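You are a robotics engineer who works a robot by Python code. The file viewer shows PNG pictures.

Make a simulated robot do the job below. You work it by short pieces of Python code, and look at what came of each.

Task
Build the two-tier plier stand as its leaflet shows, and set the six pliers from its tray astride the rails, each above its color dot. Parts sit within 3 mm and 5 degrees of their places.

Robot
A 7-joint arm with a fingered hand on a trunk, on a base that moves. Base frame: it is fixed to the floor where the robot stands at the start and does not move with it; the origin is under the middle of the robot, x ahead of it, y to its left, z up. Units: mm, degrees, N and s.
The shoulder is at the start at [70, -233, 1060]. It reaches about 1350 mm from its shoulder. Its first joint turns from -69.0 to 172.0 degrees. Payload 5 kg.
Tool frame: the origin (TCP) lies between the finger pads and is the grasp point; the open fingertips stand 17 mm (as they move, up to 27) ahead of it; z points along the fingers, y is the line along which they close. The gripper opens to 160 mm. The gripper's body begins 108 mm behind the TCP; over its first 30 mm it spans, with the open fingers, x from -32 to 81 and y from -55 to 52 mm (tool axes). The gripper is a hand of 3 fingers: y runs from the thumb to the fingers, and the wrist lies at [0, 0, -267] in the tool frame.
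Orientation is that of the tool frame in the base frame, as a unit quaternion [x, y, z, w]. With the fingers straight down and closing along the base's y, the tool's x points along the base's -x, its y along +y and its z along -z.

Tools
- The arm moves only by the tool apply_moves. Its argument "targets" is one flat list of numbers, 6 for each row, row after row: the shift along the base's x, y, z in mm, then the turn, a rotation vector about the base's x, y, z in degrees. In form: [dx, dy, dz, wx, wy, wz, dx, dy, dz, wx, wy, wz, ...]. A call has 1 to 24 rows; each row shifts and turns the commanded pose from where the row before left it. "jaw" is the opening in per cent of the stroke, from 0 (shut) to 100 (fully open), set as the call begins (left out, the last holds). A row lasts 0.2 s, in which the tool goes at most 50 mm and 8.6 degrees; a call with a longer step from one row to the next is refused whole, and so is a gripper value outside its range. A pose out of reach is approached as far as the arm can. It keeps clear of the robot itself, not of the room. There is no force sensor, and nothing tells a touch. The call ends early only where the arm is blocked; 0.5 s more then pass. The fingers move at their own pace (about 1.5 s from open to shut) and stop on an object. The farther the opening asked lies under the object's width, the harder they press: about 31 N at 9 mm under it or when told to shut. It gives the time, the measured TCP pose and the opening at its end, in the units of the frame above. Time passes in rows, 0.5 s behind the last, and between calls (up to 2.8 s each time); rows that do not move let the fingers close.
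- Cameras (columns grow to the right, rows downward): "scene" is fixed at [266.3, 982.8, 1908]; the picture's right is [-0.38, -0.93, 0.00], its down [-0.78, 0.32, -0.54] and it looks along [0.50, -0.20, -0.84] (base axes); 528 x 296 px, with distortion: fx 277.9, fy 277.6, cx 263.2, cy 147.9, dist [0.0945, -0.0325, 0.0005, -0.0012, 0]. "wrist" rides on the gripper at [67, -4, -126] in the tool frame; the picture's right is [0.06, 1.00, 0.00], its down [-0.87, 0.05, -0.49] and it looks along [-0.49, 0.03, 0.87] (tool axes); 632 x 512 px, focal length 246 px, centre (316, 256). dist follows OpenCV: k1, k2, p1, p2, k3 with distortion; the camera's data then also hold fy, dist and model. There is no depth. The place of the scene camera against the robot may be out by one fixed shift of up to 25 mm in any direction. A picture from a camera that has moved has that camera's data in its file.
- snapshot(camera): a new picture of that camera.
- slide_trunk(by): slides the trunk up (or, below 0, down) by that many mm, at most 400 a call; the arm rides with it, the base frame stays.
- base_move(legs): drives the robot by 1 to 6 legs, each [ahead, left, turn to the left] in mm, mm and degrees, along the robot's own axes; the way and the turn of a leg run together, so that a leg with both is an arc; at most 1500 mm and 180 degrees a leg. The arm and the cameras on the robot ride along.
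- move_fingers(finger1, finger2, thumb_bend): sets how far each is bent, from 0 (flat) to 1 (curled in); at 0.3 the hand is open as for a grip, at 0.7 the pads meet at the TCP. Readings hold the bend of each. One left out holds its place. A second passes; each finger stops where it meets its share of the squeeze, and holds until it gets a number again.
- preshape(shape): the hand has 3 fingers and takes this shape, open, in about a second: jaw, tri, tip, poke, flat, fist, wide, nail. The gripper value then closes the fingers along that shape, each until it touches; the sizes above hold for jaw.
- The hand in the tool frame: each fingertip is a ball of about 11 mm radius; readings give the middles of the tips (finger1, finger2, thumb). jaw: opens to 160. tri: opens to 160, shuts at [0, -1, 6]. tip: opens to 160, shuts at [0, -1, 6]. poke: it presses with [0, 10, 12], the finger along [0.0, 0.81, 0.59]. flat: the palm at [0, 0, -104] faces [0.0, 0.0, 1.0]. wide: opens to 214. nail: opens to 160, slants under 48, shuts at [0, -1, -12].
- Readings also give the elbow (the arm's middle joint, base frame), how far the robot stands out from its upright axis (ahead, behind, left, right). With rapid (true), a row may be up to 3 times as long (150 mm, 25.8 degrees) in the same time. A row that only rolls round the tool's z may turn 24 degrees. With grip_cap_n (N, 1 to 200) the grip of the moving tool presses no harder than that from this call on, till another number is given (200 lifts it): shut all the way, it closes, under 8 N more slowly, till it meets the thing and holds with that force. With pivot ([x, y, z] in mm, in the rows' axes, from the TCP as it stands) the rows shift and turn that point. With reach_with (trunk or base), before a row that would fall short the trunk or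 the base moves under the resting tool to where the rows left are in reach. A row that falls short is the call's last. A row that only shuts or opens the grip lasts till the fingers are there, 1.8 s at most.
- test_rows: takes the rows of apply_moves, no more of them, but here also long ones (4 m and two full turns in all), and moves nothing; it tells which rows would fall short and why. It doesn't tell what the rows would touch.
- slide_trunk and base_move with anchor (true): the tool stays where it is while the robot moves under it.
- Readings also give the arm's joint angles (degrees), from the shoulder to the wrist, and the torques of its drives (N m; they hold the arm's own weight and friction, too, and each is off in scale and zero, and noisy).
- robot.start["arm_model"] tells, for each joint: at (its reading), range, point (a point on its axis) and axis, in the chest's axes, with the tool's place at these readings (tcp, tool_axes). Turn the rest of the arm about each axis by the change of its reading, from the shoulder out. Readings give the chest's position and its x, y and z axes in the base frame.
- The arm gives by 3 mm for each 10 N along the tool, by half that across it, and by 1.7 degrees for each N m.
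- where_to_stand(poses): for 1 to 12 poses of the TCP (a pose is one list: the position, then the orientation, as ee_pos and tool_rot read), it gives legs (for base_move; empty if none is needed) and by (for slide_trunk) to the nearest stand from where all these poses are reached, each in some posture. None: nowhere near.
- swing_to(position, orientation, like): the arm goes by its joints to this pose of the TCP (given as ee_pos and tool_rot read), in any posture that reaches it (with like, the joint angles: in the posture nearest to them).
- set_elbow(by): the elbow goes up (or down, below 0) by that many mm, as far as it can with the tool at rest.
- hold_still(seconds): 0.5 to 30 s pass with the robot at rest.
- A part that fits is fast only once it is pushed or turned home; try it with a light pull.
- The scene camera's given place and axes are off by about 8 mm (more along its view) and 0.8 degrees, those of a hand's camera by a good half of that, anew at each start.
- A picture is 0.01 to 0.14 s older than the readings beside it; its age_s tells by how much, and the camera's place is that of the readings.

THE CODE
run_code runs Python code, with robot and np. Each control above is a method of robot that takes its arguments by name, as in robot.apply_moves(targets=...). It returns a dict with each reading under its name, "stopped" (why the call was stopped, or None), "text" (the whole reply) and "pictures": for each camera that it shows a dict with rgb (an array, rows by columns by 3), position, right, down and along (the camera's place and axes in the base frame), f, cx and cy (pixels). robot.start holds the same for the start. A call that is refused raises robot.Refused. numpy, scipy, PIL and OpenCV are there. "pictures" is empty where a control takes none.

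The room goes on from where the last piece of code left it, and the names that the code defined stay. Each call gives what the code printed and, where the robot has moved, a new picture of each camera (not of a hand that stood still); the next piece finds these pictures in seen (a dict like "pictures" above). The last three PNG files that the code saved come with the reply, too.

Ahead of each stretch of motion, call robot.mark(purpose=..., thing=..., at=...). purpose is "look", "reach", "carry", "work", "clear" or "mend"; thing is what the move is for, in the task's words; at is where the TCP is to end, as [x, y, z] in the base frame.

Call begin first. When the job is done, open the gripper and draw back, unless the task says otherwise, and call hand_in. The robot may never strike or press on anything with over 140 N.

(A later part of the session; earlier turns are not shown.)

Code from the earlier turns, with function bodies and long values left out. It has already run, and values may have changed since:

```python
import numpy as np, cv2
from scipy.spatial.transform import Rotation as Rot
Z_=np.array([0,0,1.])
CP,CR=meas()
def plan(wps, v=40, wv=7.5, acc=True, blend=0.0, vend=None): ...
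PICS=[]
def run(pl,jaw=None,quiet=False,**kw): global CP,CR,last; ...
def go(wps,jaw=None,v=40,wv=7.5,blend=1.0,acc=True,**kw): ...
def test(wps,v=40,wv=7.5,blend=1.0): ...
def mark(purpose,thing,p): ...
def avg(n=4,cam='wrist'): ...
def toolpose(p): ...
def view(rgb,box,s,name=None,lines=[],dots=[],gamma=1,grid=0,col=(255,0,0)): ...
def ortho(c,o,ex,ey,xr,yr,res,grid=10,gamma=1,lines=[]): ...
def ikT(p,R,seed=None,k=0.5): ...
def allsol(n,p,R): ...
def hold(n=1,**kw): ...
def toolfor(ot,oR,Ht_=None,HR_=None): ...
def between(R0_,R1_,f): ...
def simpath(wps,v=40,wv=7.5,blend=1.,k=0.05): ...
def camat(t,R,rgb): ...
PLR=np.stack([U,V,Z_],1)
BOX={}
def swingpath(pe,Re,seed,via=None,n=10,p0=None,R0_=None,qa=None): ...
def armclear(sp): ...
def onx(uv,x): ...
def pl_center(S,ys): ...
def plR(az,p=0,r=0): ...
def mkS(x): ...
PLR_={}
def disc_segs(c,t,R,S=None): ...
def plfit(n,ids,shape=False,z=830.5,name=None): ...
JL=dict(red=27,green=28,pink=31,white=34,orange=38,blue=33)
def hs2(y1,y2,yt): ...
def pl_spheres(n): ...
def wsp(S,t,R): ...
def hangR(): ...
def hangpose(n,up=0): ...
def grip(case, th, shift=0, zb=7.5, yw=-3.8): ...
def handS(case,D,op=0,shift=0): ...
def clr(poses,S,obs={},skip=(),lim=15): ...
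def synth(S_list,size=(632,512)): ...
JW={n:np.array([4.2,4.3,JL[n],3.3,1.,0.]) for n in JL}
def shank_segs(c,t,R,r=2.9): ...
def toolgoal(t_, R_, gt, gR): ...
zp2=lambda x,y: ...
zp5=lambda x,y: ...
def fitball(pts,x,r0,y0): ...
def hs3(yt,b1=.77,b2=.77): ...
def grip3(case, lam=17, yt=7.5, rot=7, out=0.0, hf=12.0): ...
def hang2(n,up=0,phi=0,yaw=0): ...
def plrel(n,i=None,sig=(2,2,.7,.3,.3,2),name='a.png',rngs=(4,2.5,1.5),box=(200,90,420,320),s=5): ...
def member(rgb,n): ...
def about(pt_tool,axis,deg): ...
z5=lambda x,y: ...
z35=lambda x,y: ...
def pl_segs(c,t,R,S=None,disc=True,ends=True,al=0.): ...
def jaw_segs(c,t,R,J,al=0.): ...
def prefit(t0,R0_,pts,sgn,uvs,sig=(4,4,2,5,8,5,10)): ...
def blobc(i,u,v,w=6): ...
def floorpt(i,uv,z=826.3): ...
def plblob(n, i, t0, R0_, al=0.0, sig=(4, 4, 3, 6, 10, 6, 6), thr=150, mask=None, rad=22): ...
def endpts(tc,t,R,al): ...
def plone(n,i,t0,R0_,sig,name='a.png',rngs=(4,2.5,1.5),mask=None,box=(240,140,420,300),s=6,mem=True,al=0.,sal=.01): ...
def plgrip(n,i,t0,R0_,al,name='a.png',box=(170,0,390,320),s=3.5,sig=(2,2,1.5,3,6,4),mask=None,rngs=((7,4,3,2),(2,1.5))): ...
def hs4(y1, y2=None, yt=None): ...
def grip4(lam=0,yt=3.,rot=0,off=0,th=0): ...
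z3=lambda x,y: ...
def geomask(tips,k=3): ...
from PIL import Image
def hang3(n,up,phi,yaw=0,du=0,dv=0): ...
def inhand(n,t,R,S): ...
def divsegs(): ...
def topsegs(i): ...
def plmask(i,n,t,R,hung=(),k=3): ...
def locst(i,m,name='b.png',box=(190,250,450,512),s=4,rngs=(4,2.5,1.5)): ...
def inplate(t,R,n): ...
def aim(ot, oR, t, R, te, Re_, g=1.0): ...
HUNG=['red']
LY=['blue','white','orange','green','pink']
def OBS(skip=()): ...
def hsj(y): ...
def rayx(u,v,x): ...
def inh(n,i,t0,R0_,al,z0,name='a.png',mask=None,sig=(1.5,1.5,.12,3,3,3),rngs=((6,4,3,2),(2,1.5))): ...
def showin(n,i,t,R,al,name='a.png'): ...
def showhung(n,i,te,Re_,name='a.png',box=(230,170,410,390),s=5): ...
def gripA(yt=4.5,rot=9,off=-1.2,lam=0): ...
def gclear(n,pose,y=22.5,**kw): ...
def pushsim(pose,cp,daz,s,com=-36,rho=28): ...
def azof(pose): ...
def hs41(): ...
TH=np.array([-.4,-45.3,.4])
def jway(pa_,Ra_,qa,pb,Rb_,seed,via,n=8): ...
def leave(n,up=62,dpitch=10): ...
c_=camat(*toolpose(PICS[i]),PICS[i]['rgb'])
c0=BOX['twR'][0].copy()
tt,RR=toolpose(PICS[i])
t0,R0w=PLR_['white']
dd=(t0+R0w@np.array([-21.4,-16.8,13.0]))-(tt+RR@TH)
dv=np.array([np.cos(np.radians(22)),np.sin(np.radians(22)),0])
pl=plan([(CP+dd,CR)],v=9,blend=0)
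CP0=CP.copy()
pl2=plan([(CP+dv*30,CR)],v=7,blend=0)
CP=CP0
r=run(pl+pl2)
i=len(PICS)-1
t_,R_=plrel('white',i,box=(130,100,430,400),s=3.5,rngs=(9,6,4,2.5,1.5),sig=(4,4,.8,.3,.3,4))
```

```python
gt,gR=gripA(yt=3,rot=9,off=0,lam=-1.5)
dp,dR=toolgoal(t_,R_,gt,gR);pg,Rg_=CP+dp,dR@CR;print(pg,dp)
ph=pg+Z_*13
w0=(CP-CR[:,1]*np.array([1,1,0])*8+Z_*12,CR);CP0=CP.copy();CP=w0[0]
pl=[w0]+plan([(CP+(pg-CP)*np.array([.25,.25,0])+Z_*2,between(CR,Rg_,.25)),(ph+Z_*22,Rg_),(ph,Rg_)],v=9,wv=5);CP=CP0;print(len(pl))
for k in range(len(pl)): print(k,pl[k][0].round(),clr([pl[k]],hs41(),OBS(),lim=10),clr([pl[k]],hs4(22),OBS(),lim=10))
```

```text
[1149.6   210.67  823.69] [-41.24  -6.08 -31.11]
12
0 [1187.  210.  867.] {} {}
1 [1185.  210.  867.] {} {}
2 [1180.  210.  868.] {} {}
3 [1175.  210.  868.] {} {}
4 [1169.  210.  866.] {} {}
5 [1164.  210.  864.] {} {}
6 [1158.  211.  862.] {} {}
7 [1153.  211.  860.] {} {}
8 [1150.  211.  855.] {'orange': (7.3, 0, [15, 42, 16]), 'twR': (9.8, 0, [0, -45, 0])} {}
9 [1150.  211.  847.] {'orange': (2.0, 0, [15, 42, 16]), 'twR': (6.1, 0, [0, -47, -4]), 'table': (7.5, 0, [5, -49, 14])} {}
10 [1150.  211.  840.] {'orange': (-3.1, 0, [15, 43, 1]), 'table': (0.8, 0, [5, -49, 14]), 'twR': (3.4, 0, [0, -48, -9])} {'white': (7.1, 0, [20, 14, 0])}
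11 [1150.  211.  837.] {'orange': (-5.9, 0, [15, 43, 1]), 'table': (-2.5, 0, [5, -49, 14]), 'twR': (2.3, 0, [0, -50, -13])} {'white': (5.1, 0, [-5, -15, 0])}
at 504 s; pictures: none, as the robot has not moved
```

```python
mark('reach','white pliers',pg)
r=run(pl,jaw=13)
print(r['fingertips'],r['joint torques'])
avg();i=len(PICS)-1
t_,R_=plrel('white',i,box=(200,150,430,400),s=4,rngs=(5,3,1.5))
dp,dR=toolgoal(t_,R_,gt,gR);print(dp,Rot.from_matrix(dR).as_rotvec(degrees=True))
```

```text
t 506.3 pos [1145.73  209.2   838.  ] err [-3.87 -1.47  1.31] rot err [-0.04  0.28  0.34] gap 21.1 q [70.5, 26.6, -102.0, 96.1, -69.6, -19.1, 45.2] stopped None
[[14.8, 19.3, -12.3], [-14.4, 21.2, -12.1], [0.3, -22.9, -13.3]] [45.36, 0.96, 16.11, 5.74, 0.73, -0.45, 0.04]
pic 211
d [-0.04  0.77 -0.7   0.12  0.2  -0.11  0.14] hinge 0.0 n [69, 19] ends [ 0.9 -0.5]
plier at [1150.22  208.65  829.8 ] az 168.4 | f1 [16.  21.4 21. ] f2 [22.5 -7.2 21.1] thumb [-23.4   0.4  21. ]
[  0.68   0.51 -13.41] [-0.05  0.57 -0.06]
at 506 s; pictures: scene, wrist, a.png
```

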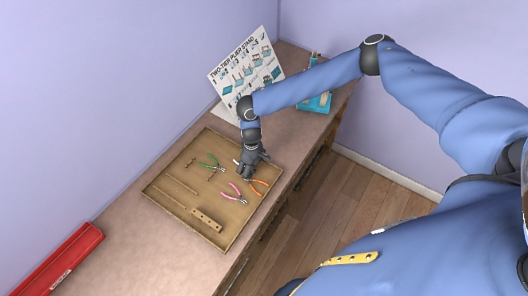

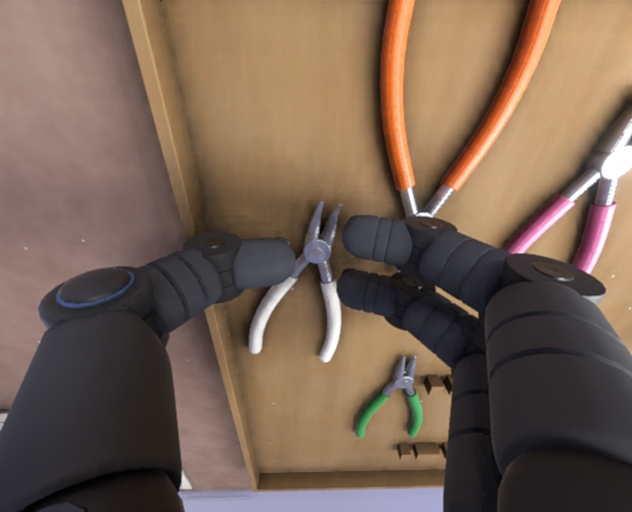

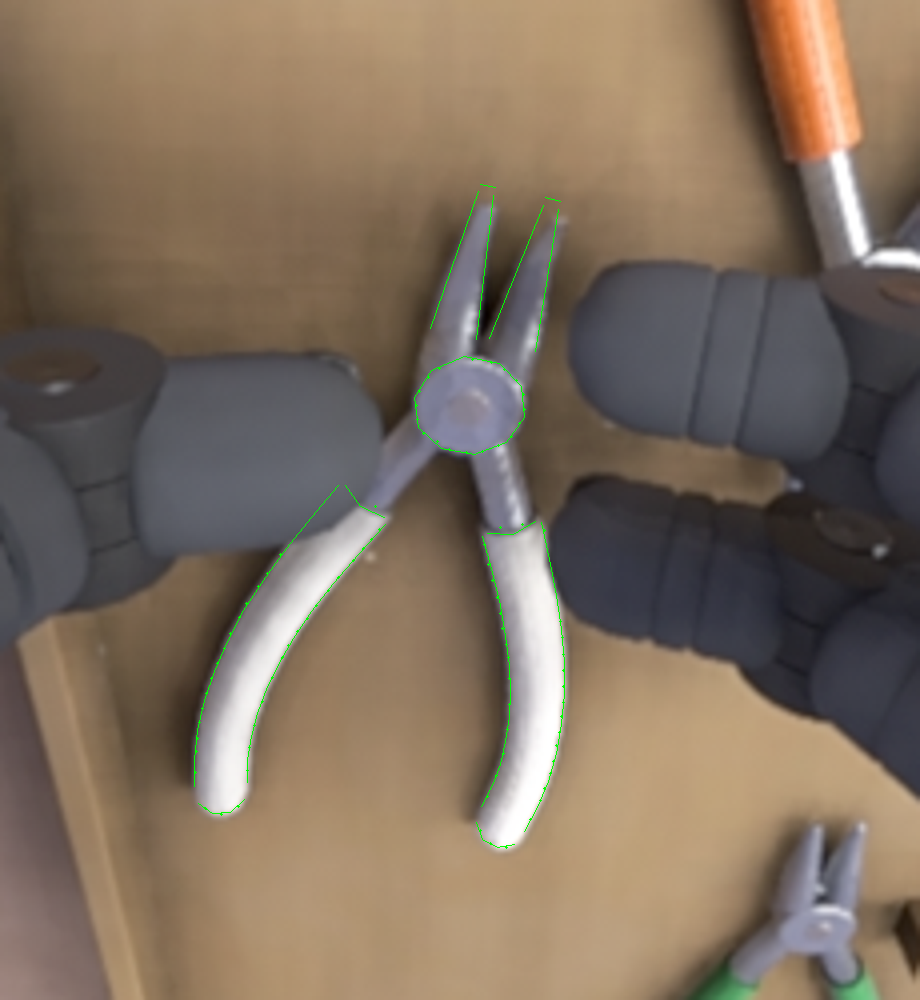

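```python
r=go([(CP+np.array([-.7,.8,dp[2]-.4]),dR@CR)],v=5)
print(r['fingertips'],r['joint torques'])
avg();i=len(PICS)-1
t_,R_=plrel('white',i,box=(200,150,430,400),s=4,sig=(2,2,1.2,.3,.3,2))
```

```text
t 507.6 pos [1147.21  209.76  825.  ] err [-1.69 -1.71  2.12] rot err [0.02 0.08 0.05] gap 21.4 q [70.0, 25.9, -102.7, 94.5, -68.8, -18.9, 44.8] stopped None
[[14.8, 21.0, -12.0], [-14.4, 21.2, -12.1], [0.3, -22.9, -13.3]] [41.39, -0.62, 14.33, 5.1, 0.74, -0.39, 0.16]
pic 212
d [ 0.44 -0.17 -0.34 -0.1   0.04 -0.11  0.16] hinge -0.0 n [89, 18] ends [ 1.7 -0.4]
plier at [1150.47  209.04  830.16] az 168.3 | f1 [18.3 21.1  7.7] f2 [23.  -7.7  7.8] thumb [-22.8   0.1   7.9]
at 508 s; pictures: scene, wrist, a.png
```

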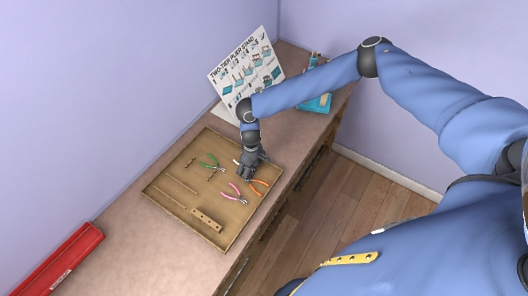

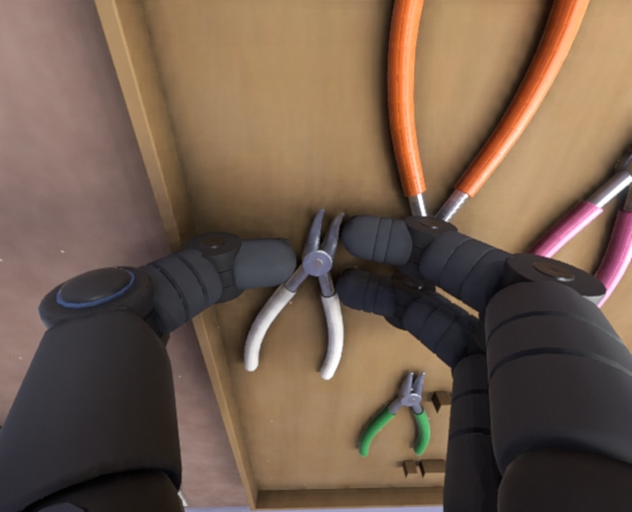

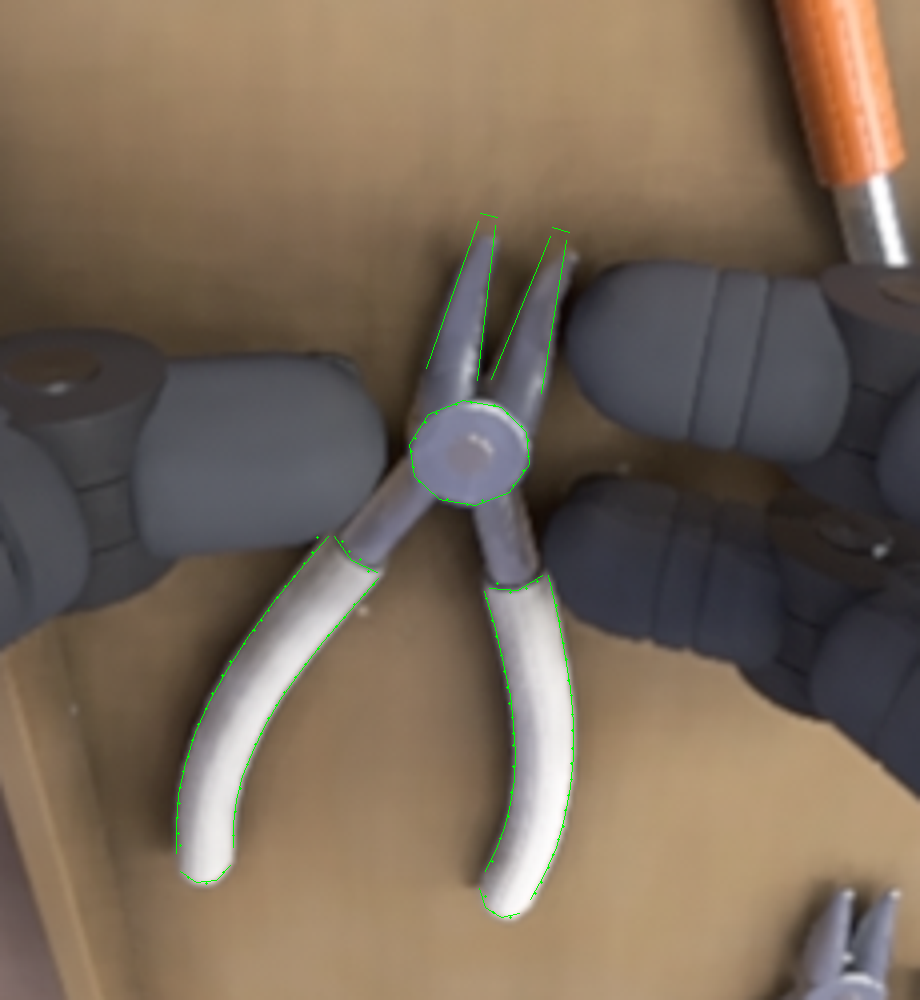

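```python
z0=t_[2]+.4
r=run([(CP,CR)]*4,jaw=0,grip_cap_n=8)
print(r['fingertips'],r['joint torques'])
mark('carry','white pliers',hangpose('white')[0])
r=run([(CP,CR)]+plan([(CP+np.array([0,0,24]),CR)],v=8))
print(r['fingertips'],r['bend'],r['joint torques'])
avg();i=len(PICS)-1;tg,Rg,al=inh('white',i,t_,R_,0,z0);print(tg,al)
```

```text
t 509.2 pos [1147.24  209.62  824.6 ] err [-1.66 -1.85  1.72] rot err [0.17 0.15 0.05] gap 13.8 q [70.0, 26.0, -102.6, 94.5, -68.7, -18.7, 44.6] stopped None
[[14.9, 16.6, -12.4], [-15.2, 15.8, -12.3], [-0.5, -18.2, -14.3]] [43.87, 0.55, 13.97, 4.52, 0.49, -0.69, 0.23]
t 510.9 pos [1146.47  208.33  846.7 ] err [-2.43 -3.14 -0.18] rot err [-0.09  0.12 -0.06] gap 10.3 q [71.2, 26.5, -101.8, 96.5, -70.6, -18.3, 46.3] stopped None
[[15.4, 16.2, -11.2], [-15.1, 15.6, -12.1], [-0.3, -16.5, -12.8]] [0.72, 0.73, 0.58] [45.0, -0.3, 16.32, 5.41, 0.63, -0.31, 0.27]
pic 213
d [-1.66  0.82 -0.02  4.05 -9.62 -1.33 -0.01] hinge 0.6 n [64, 6] ends [0.  1.1]
d [-0.03  0.   -0.01  0.02  0.07  0.03 -0.01] hinge 0.6 n [64, 6] ends [0.5 0.8]
world [1148.76  205.99  851.01] pitch 4.1 roll 9.4 tips in plier [[15.5, 21.1, 3.2], [20.5, -8.9, 5.4], [-13.3, 0.2, 10.4]]
[-2.45 -2.06 -4.44] 0.5693332818868959
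at 511 s; pictures: scene, wrist, a.png
```

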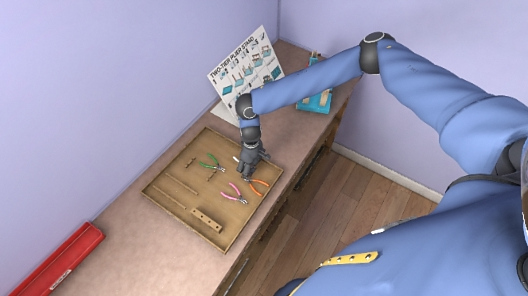

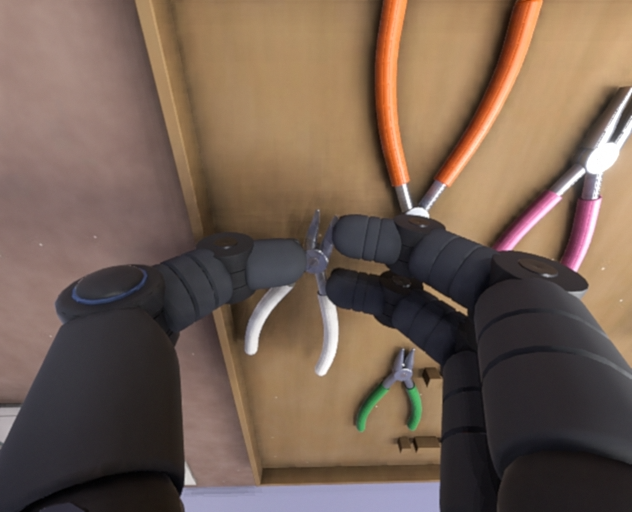

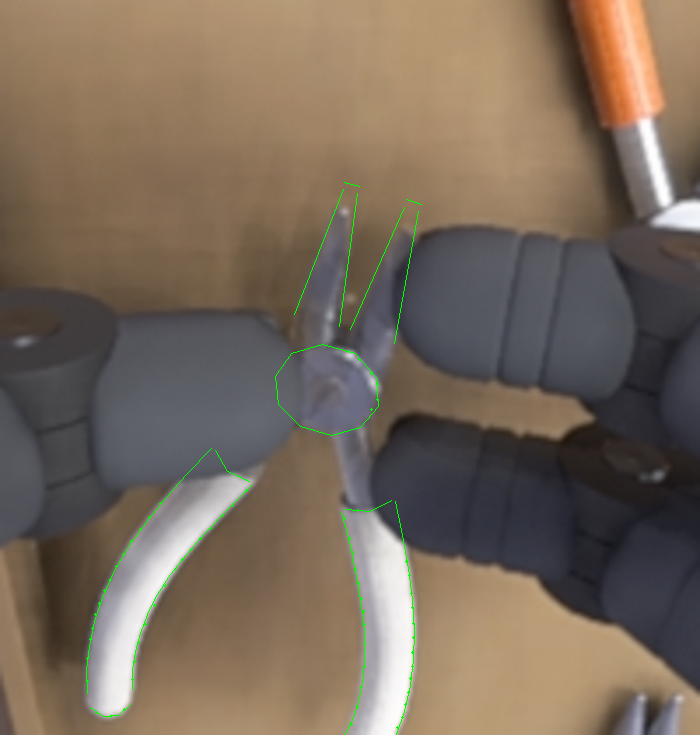

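```python
r=robot.hold_still(seconds=.5);last=r;print(r['fingertips'])
avg();i=len(PICS)-1;tg1,Rg1,al=inh('white',i,tg,Rg,al,z0);print(tg1-tg,Rot.from_matrix(Rg.T@Rg1).as_rotvec(degrees=True))
tg,Rg=tg1,Rg1
if 'white' in LY: LY.remove('white')
S0=hs4(*[round(x[1],1) for x in r['fingertips']]);S1=hs4(25)
for phi in(4,8,12):
    p,R=toolfor(*hang2('white',0,phi,0),tg,Rg)
    print(phi,R[:,2]@PLR,clr([(p,R)],S0,OBS(),lim=9),'| open',clr([(p,R)],S1,OBS(),lim=5));allsol('p',p,R)
```

```text
[[15.2, 15.2, -11.8], [-15.1, 15.6, -12.1], [-0.3, -16.5, -12.8]]
pic 214
d [-0.16 -0.05 -0.02  0.57 -1.1  -0.02  0.02] hinge 1.0 n [63, 9] ends [0.2 0.7]
d [-0.02 -0.01 -0.02 -0.01  0.06  0.02  0.02] hinge 1.0 n [63, 9] ends [0.2 0.4]
world [1148.81  205.79  850.89] pitch 4.6 roll 10.4 tips in plier [[14.9, 20.9, 3.5], [20.8, -8.8, 5.2], [-12.9, 0.4, 10.6]]
[-0.03 -0.17  0.06] [ 0.56 -1.04 -0.  ]
4 [ 0.98  0.16 -0.15] {'pbL': (0.8, 0, [0, -39, -23]), 'rB': (3.4, 0, [0, -16, -13]), 'bL': (4.4, 0, [0, -30, -19])} | open {'pbL': (2.5, 0, [0, -39, -19])}
p [  89.   39. -142.   96.  -39.  -88.  -97.] marg 4 elbow [ 796. -192. 1477.] J5 [1019.  -64. 1137.]
p [  6.  17. -11.  96.  44. -27.  87.] marg 39 elbow [549. 120. 987.] J5 [ 962.   19. 1014.]
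p [ 11.  31. -30.  95.  57. -36.  99.] marg 27 elbow [ 531.    3. 1042.] J5 [ 955.    7. 1003.]
p [ 31.  46. -70.  92.  73. -53. 115.] marg 11 elbow [ 574. -139. 1171.] J5 [941. -21. 991.]
8 [ 0.96  0.16 -0.21] {'pbL': (2.4, 0, [0, -39, -23]), 'rB': (3.9, 0, [0, -16, -13]), 'bL': (5.6, 0, [0, -30, -19])} | open {'pbL': (3.9, 0, [0, -39, -19])}
p [  90.   41. -143.   98.  -28.  -84. -108.] marg 4 elbow [ 777. -203. 1491.] J5 [1004.  -77. 1154.]
p [  7.  17. -11.  97.  44. -33.  87.] marg 40 elbow [552. 115. 989.] J5 [ 964.   14. 1029.]
p [ 14.  35. -35.  96.  57. -43. 103.] marg 26 elbow [ 530.  -30. 1065.] J5 [ 952.   -3. 1017.]
p [ 40.  50. -82.  94.  70. -61. 124.] marg 13 elbow [ 590. -173. 1222.] J5 [ 935.  -39. 1012.]
12 [ 0.95  0.16 -0.28] {'pbL': (4.1, 0, [0, -39, -23]), 'rB': (4.4, 0, [0, -16, -13]), 'bL': (6.9, 0, [0, -30, -19])} | open {}
p [  90.   45. -140.  100.  -18.  -80. -120.] marg 6 elbow [ 745. -218. 1491.] J5 [ 988.  -91. 1166.]
p [  7.  18. -11.  98.  43. -38.  88.] marg 40 elbow [555. 109. 991.] J5 [ 965.    8. 1044.]
p [ 17.  39. -40.  97.  56. -51. 108.] marg 27 elbow [ 530.  -68. 1094.] J5 [ 949.  -16. 1032.]
p [ 40.  51. -79.  96.  62. -64. 130.] marg 21 elbow [ 577. -179. 1230.] J5 [ 932.  -49. 1035.]
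at 511 s; pictures: scene, wrist, a.png
```

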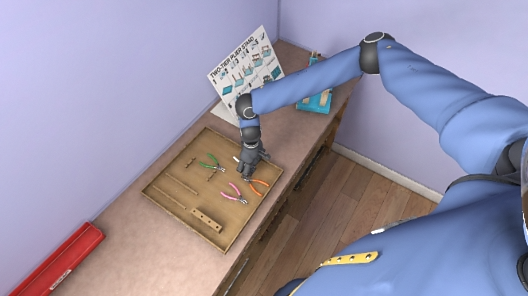

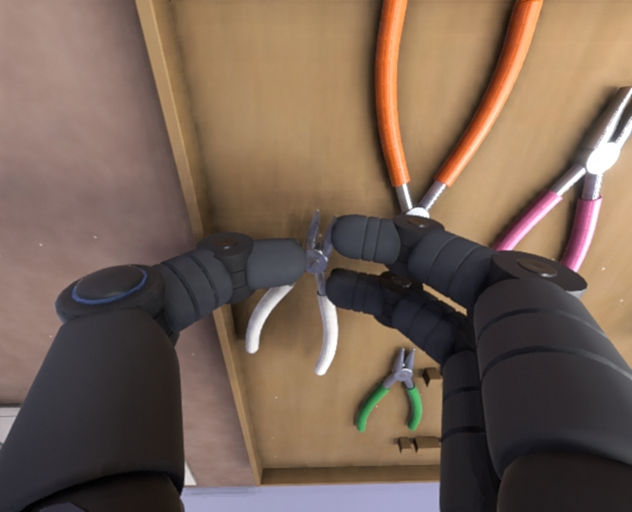

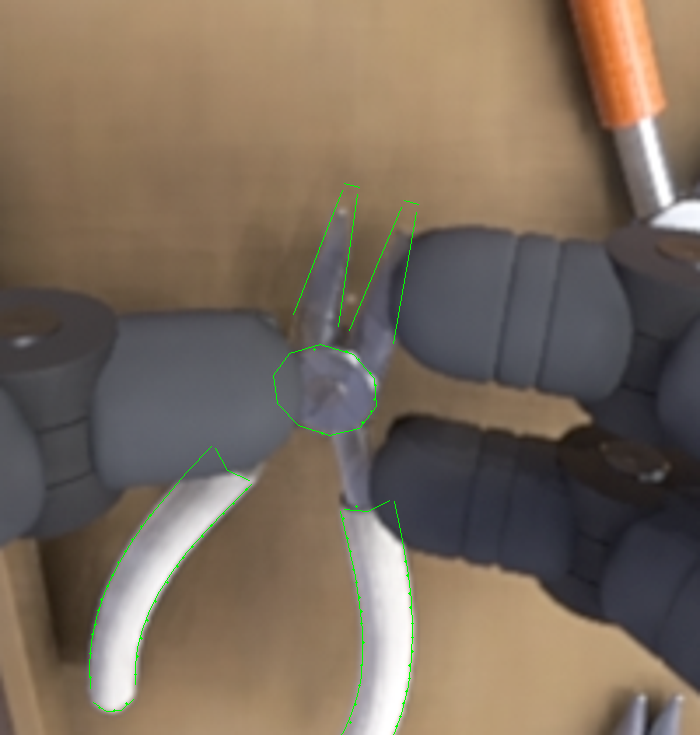

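```python
print(last['time'])
for k in range(2):
    r=robot.hold_still(seconds=.8);last=r;print(r['time'],r['fingertips'])
    avg();i=len(PICS)-1;tg1,Rg1,al=inh('white',i,tg,Rg,al,z0);print(tg1-tg,Rot.from_matrix(Rg.T@Rg1).as_rotvec(degrees=True))
    tg,Rg=tg1,Rg1
view(PICS[i]['rgb'],(270,195,370,320),9,'b.png',gamma=.6)
```

```text
511.4
512.2 [[15.2, 15.2, -11.8], [-15.1, 15.6, -12.1], [-0.3, -16.5, -12.8]]
pic 215
d [ 0.   -0.03 -0.02  0.07 -0.13 -0.02  0.01] hinge 1.0 n [63, 9] ends [0.2 1.2]
d [ 0.02  0.01 -0.02 -0.13 -0.19 -0.01  0.01] hinge 1.0 n [63, 9] ends [-0.2  0.6]
world [1148.79  205.81  850.91] pitch 4.6 roll 10.8 tips in plier [[14.9, 20.9, 3.4], [20.8, -8.8, 5.0], [-12.9, 0.3, 10.7]]
[ 0.02  0.03 -0.03] [-0.07 -0.32 -0.03]
513.0 [[15.2, 15.2, -11.8], [-15.1, 15.6, -12.1], [-0.3, -16.5, -12.8]]
pic 216
d [ 0.02 -0.02 -0.02  0.09 -0.04 -0.03  0.01] hinge 1.0 n [63, 9] ends [0.1 1.3]
d [-0.04 -0.01 -0.02 -0.03  0.16  0.04  0.01] hinge 1.0 n [63, 9] ends [0.1 0.7]
world [1148.83  205.77  850.86] pitch 4.6 roll 10.6 tips in plier [[14.9, 20.9, 3.4], [20.8, -8.8, 5.1], [-12.9, 0.3, 10.7]]
[ 0.   -0.01  0.01] [0.06 0.11 0.01]
at 513 s; pictures: scene, wrist, a.png, b.png
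```

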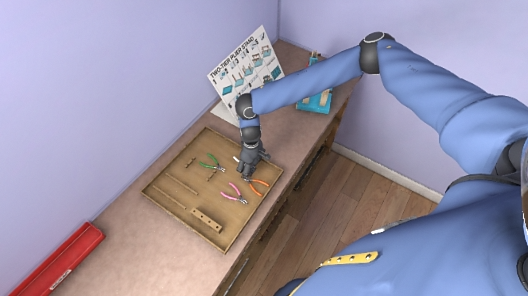

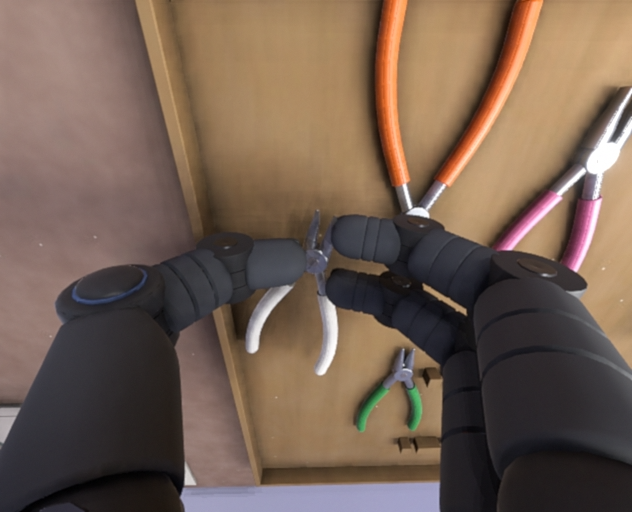

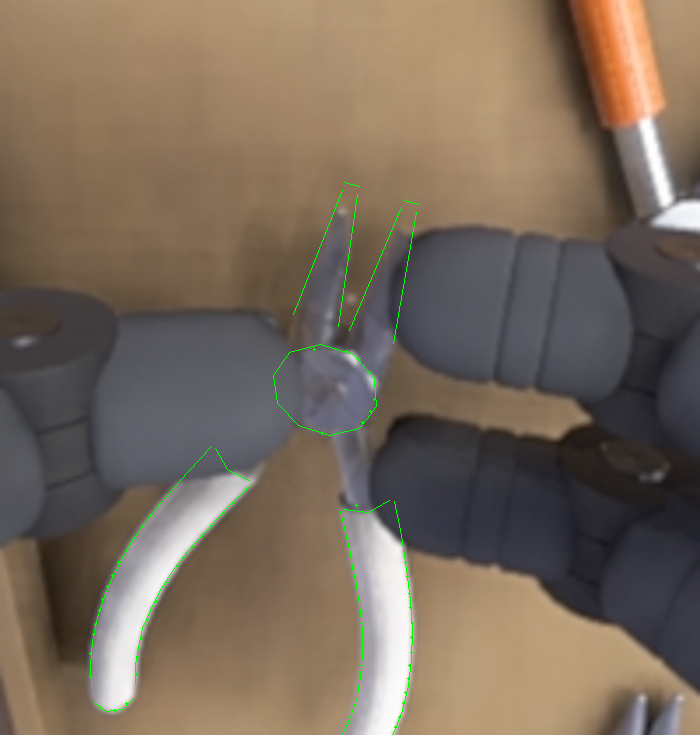

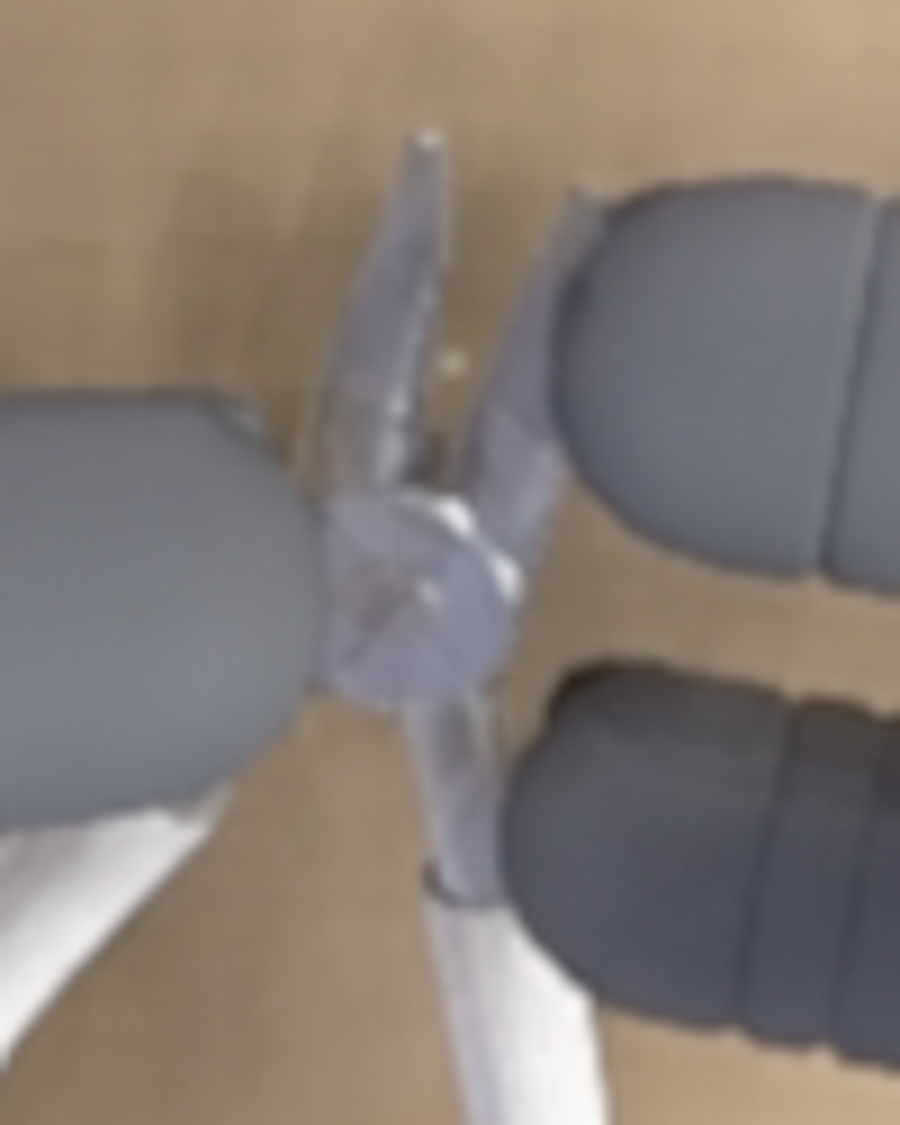

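```python
def carry(n,tg,Rg,phi,yaw=0,up=100,lift=(0,0,70),via=(1170,-40,1100),pre=16,dv=0):
    pa,Ra=toolfor(*hang3(n,up,phi,yaw,dv=dv),tg,Rg);Rb=toolfor(*hang3(n,up,phi+pre,yaw),tg,Rg)[1]
    p1=CP+np.array(lift,float);qa=ikT(p1,CR,None,.05)[0];pb=pa+np.array([-8,50,45])
    w=swingpath(pb,Rb,[98,44,-130,95,-55,-55,-90],via=via,n=8,p0=p1,qa=qa)
    wps=[(p1,CR)]+w+[(pa,Ra)]
    fin=wps+[toolfor(*hang3(n,0,phi,yaw,dv=dv),tg,Rg)]
    sp=simpath(fin);armclear(sp);print(sp[::4].round())
    print(clr(plan(wps),inhand(n,tg,Rg,S0),OBS([n]),lim=40));test(fin);return wps
wps=carry('white',tg,Rg,14)
```

```text
qb [  93.   56. -111.  110.  -65.  -60. -103.] 0.0
arm min l [-240. -105.  -86. -131.] min z [1355. 1177. 1087. 1070.] margin 7.0 end [  91.   45. -140.  100.  -24.  -78. -115.    0.]
[[  73.   26. -102.   97.  -71.  -17.   47.    0.]
 [  85.   32. -106.  106.  -73.  -17.   34.    0.]
 [  94.   38. -111.  111.  -72.  -23.    6.    0.]
 [ 100.   43. -116.  113.  -71.  -31.  -25.    0.]
 [ 103.   48. -120.  113.  -69.  -42.  -56.    0.]
 [ 103.   52. -123.  111.  -64.  -54.  -89.    0.]
 [  95.   47. -139.  102.  -28.  -77. -115.    0.]]
{'twR': (17.1, 0, [-86, -43, 7]), 'DBL': (18.3, 24, [-95, 8, -2]), 'rB': (27.7, 24, [-95, 8, -2]), 'table': (28.0, 0, [-86, -43, 7]), 'bL': (34.0, 23, [-95, 8, -2]), 'pbL': (35.5, 23, [-95, 8, -2]), 'orange': (39.0, 0, [15, 29, -18])}
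27 every row is in reach
fingertips at the last pose, as now bent (base frame): [[1093.0, 402.0, 1025.0], [1083.0, 402.0, 996.0], [1099.0, 432.0, 1007.0]]
at 513 s; pictures: scene, wrist
```

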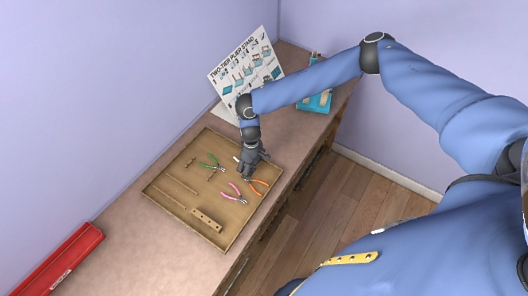

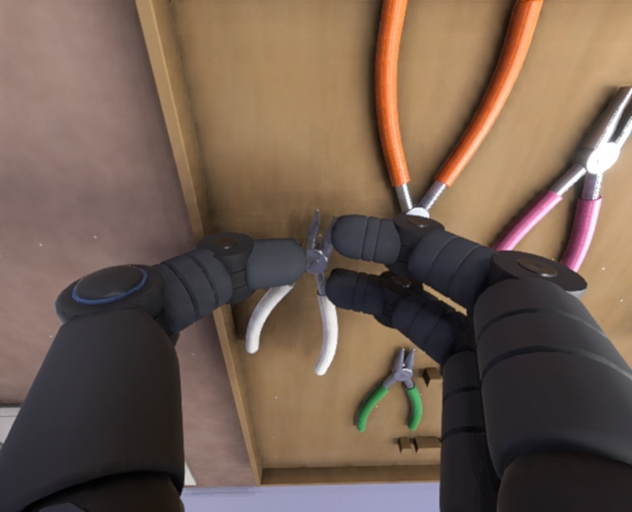

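```python
def go24(wps,v=36,wv=6.5,**kw):
    for f in np.arange(1,1.32,.02):
        if len(plan(wps,v*f,wv*f))<=24: break
    print('rows',len(plan(wps,v*f,wv*f)),round(f,2));return go(wps,v=v*f,wv=wv*f,**kw)
r=go24(wps)
print(r['fingertips'],r['bend'])
member.bg='stand'
avg();i=len(PICS)-1;tg2,Rg2,al=inh('white',i,tg,Rg,al,z0);print(tg2-tg,Rot.from_matrix(Rg.T@Rg2).as_rotvec(degrees=True))
te,Re_=locst(i,plmask(i,'white',tg2,Rg2,hung=HUNG),box=(170,220,470,512));inplate(te+Re_@tg2,Re_@Rg2,'white');print(CP-te)
```

```text
rows 24 1.2
t 518.9 pos [1152.03 -312.8  1102.5 ] err [-0.09 -2.69 -1.37] rot err [-0.2   0.03 -0.01] gap 9.1 q [98.6, 50.5, -135.4, 105.0, -33.2, -75.6, -116.5] stopped None
[[14.6, 15.5, -10.4], [-15.1, 15.6, -12.1], [-0.3, -16.5, -12.8]] [0.72, 0.73, 0.59]
pic 217
d [ 0.46  0.25 -0.   -1.63  3.77 -0.68  0.1 ] hinge 2.4 n [69, 10] ends [0.5]
d [ 0.02  0.02 -0.   -0.   -0.13 -0.04  0.08] hinge 2.4 n [66, 9] ends [0.4]
world [1150.93 -307.99 1101.88] pitch 74.5 roll -1.5 tips in plier [[14.2, 20.0, 3.5], [20.1, -9.0, 6.0], [-14.0, -0.4, 9.8]]
[ 0.2   0.51 -0.14] [-1.64  3.63 -0.72]
fit [-1.94  2.32  2.31 -0.32 -0.23  0.26] sd [0.12 0.18 0.23 0.05 0.04 0.04] n 301 med 0.32
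white pivot from slot (u,v,z) [ 27.6  -2.4 110.7] lean along rail 15.1 lean across -0.6 yaw 3.6
[ 1.76  0.65 -1.25]
at 519 s; pictures: scene, wrist, a.png, b.png
```

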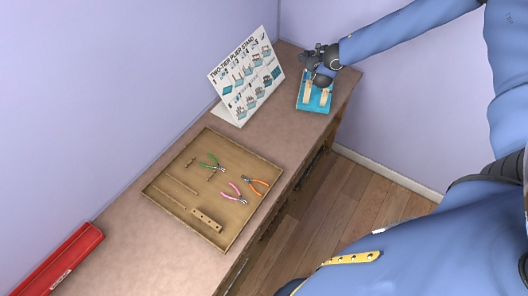

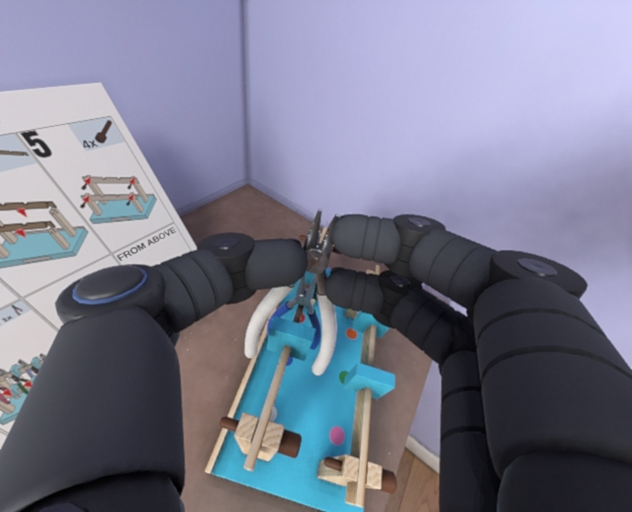

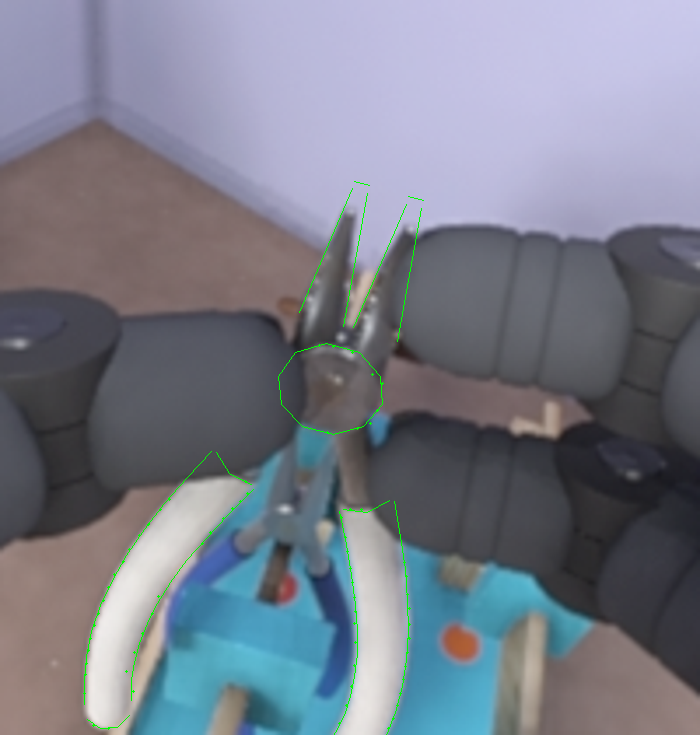

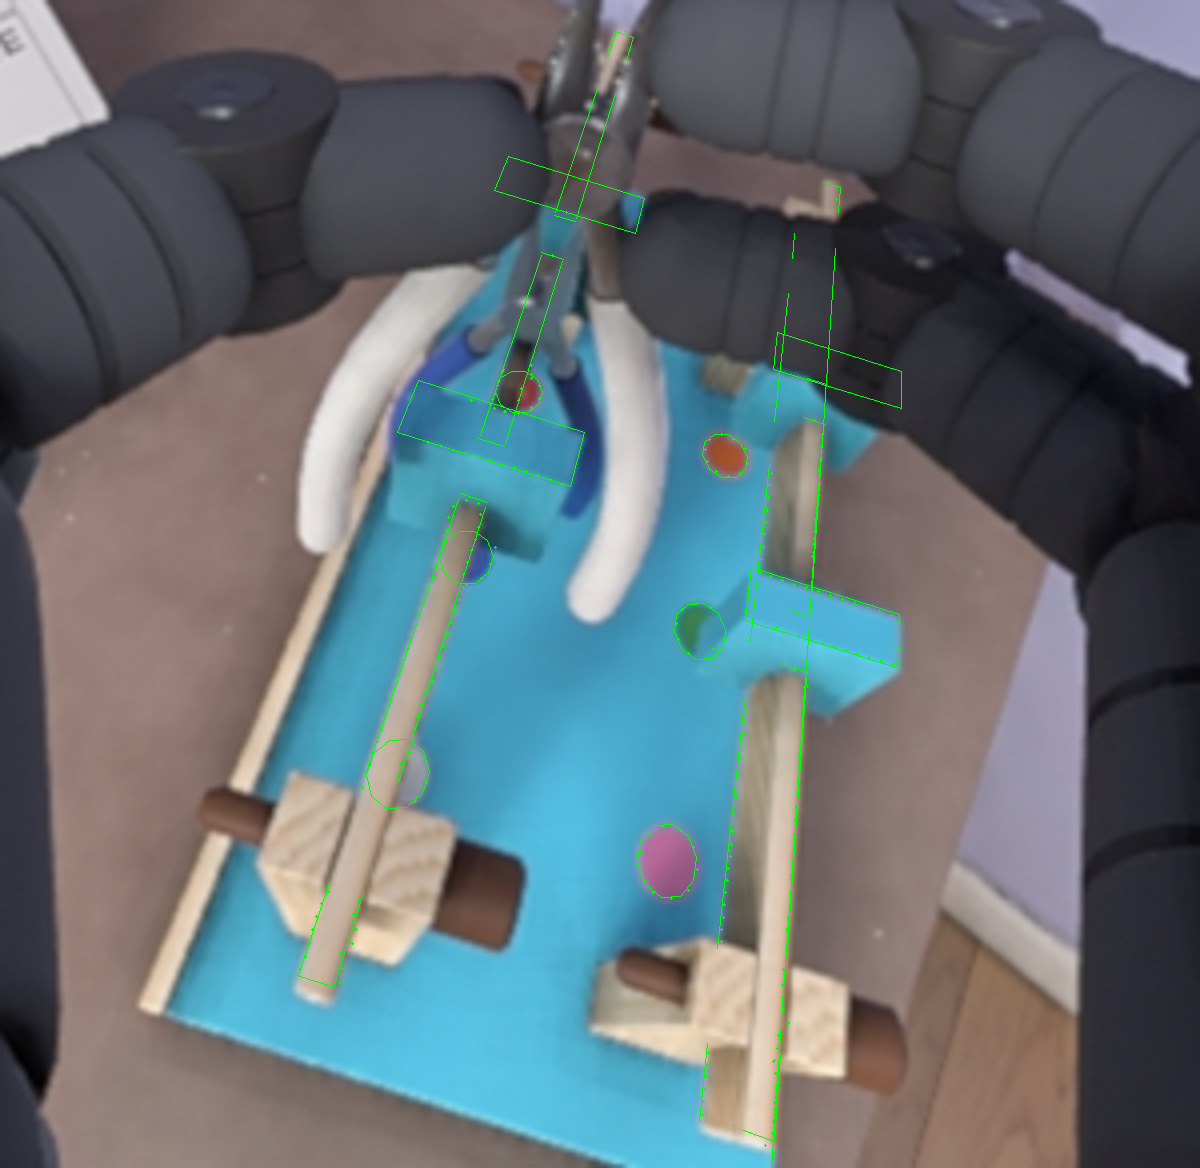

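```python
p1,R1=aim(*hang3('white',9,13.5),tg2,Rg2,te,Re_,.6)
print(clr(plan([(p1,R1)],v=25),inhand('white',tg2,Rg2,S0),OBS(),lim=15))
r=go([(p1,R1)],v=22)
print(r['fingertips'],r['joint torques'])
avg();i=len(PICS)-1
tg3,Rg3,al3=inh('white',i,tg2,Rg2,al,z0);print(tg3-tg2,Rot.from_matrix(Rg2.T@Rg3).as_rotvec(degrees=True))
te,Re_=locst(i,plmask(i,'white',tg2,Rg2,hung=HUNG),box=(170,130,470,512),s=3);inplate(te+Re_@tg2,Re_@Rg2,'white');print(CP-te)
showin('white',i,tg2,Rg2,al)
```

```text
{'rB': (2.1, 5, [-19, 4, -5]), 'bL': (9.7, 5, [-95, 7, -3]), 'pbL': (12.8, 5, [0, -39, -23])}
t 521.2 pos [1145.56 -289.26 1013.6 ] err [ 0.28 -1.11  1.54] rot err [ 0.   -0.11  0.17] gap 8.2 q [85.6, 47.2, -128.2, 99.3, -35.6, -82.6, -113.4] stopped None
[[15.3, 14.5, -11.8], [-15.3, 13.9, -11.5], [0.0, -16.5, -12.3]] [43.2, 1.21, 13.97, 1.62, 1.01, -1.97, 0.11]
pic 218
d [-0.64 -0.05 -0.    2.35 -1.33  0.3   0.07] hinge 2.8 n [48, 9] ends []
d [ 0.04  0.01 -0.    0.01 -0.18 -0.04  0.07] hinge 2.9 n [44, 9] ends []
world [1144.98 -284.77 1012.53] pitch 78.5 roll 0.5 tips in plier [[14.0, 20.8, 3.8], [19.1, -9.3, 5.6], [-13.3, 0.4, 9.7]]
[ 0.02 -0.58  0.16] [ 2.36 -1.51  0.26]
fit [-1.3   0.01 -0.17  0.03 -0.06  0.37] sd [0.05 0.08 0.12 0.05 0.03 0.04] n 184 med 0.24
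white pivot from slot (u,v,z) [ 6.1 -0.6 19. ] lean along rail 13.8 lean across -0.1 yaw 0.4
[ 1.08  1.87 -1.52]
at 521 s; pictures: scene, wrist, b.png, a.png
```

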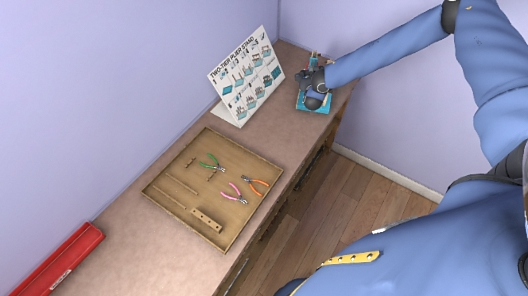

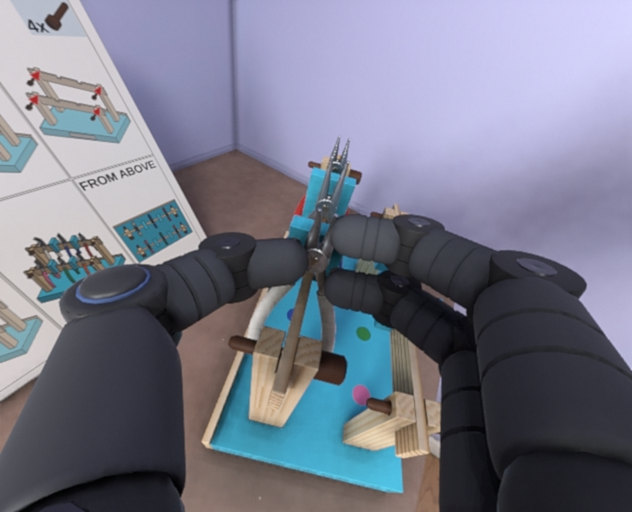

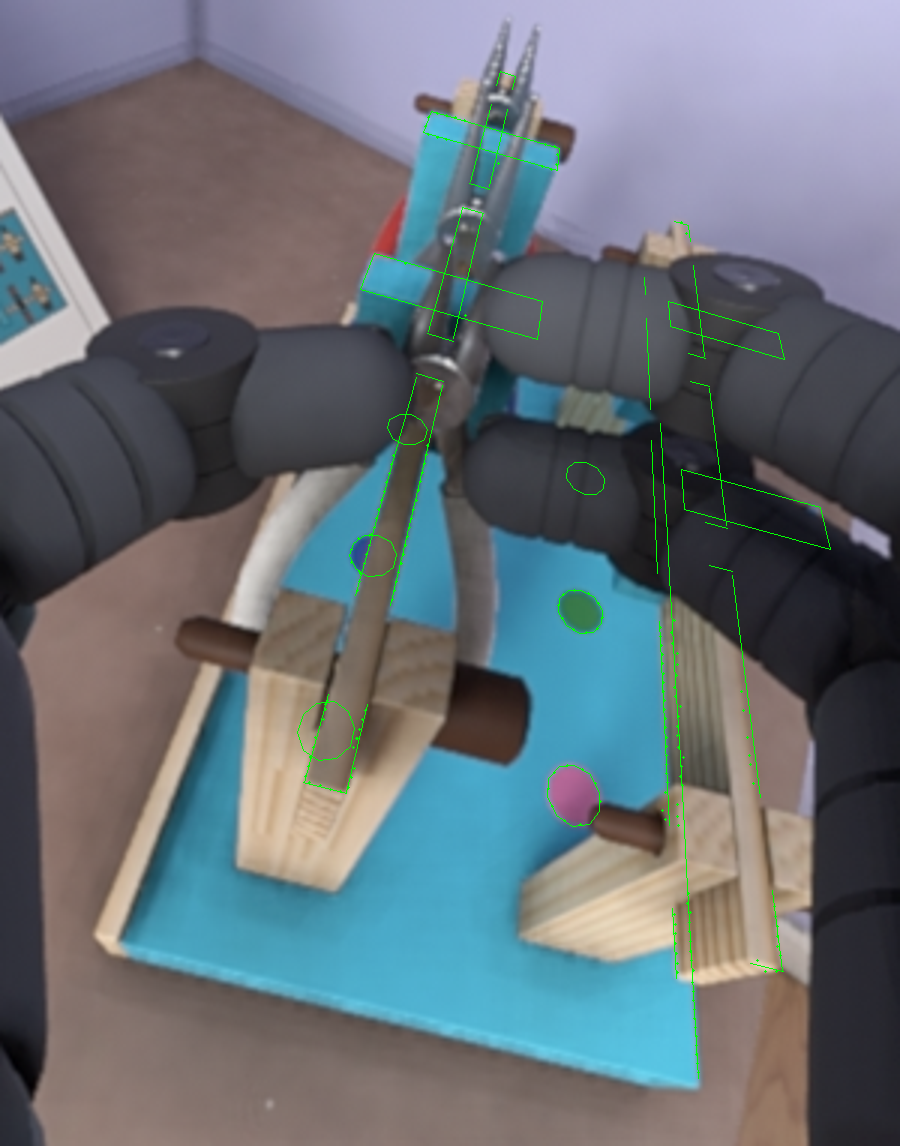

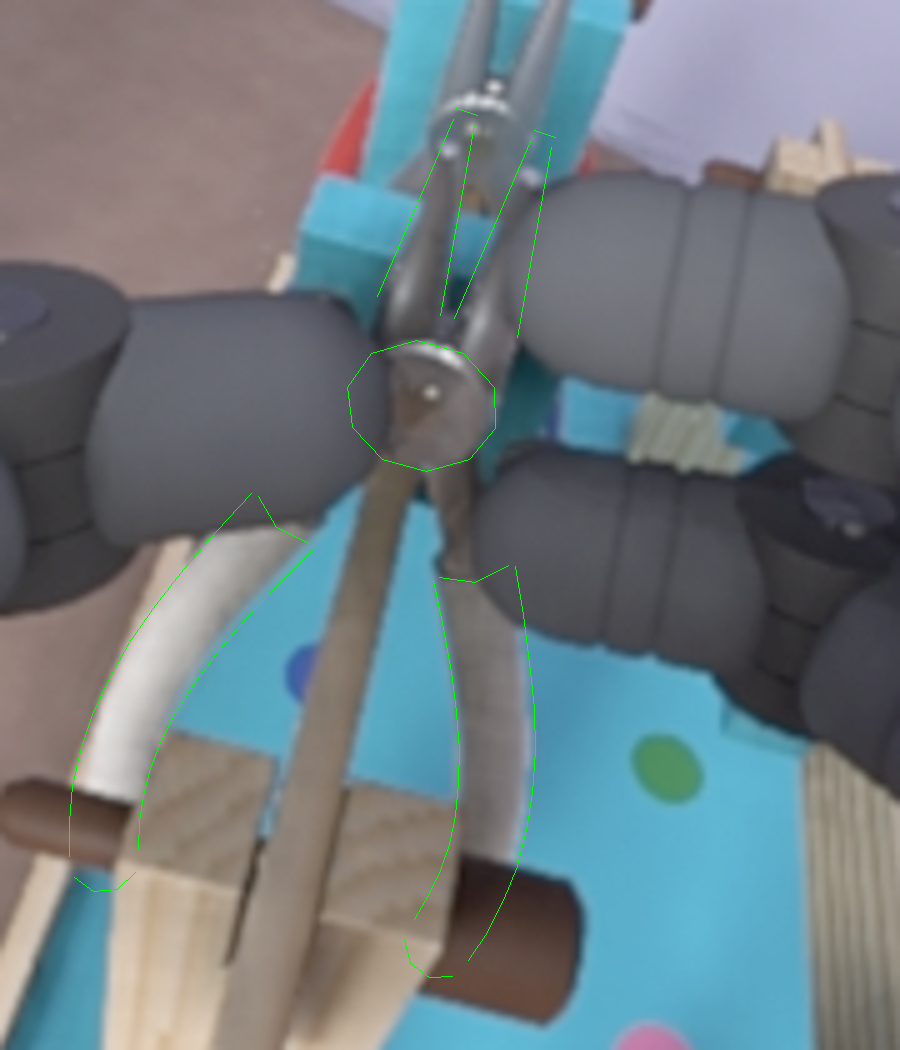

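```python
r=go([(CP+PLR@np.array([-4.6,.3,-7.4]),CR)],v=5)
avg();i=len(PICS)-1
te,Re_=locst(i,plmask(i,'white',tg3,Rg3,hung=HUNG),name=None);inplate(te+Re_@tg3,Re_@Rg3,'white')
e=(te+Re_@tg3-hang3('white',2,13)[0])@PLR;print(e)
showin('white',i,tg3,Rg3,al3,name='b.png')
if -2.8<e[0]<1 and abs(e[1])<1.5 and e[2]<2.5:
    mark('clear','white pliers',CP);r=hold(4,jaw=17);HUNG.append('white');avg();i=len(PICS)-1
    te,Re_=locst(i,plmask(i,None,None,None,hung=HUNG),name=None);showhung(HUNG,i,te,Re_,box=(230,120,410,390),s=4.5)
```

```text
t 522.5 pos [1141.78 -284.34 1007.1 ] err [-2.15 -0.61  2.44] rot err [-0.09 -0.16  0.03] gap 8.1 q [84.9, 46.9, -128.0, 99.3, -35.4, -83.3, -113.1] stopped None
pic 219
fit [0.81 0.45 0.47 0.22 0.35 0.37] sd [0.06 0.1  0.12 0.05 0.03 0.05] n 150 med 0.26
white pivot from slot (u,v,z) [ 0.6  0.7 13.3] lean along rail 11.7 lean across 0.4 yaw -1.1
[-2.33  0.67  2.06]
t 524.5 pos [1142.51 -285.21 1007.  ] err [-1.42 -1.48  2.34] rot err [ 0.06 -0.07  0.18] gap 25.3 q [84.8, 46.9, -128.0, 99.3, -35.5, -83.3, -113.1] stopped None
pic 220
fit [-0.64  0.92 -0.76  0.06 -0.01  0.3 ] sd [0.05 0.09 0.11 0.04 0.03 0.05] n 167 med 0.2
at 525 s; pictures: scene, wrist, b.png, a.png
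```

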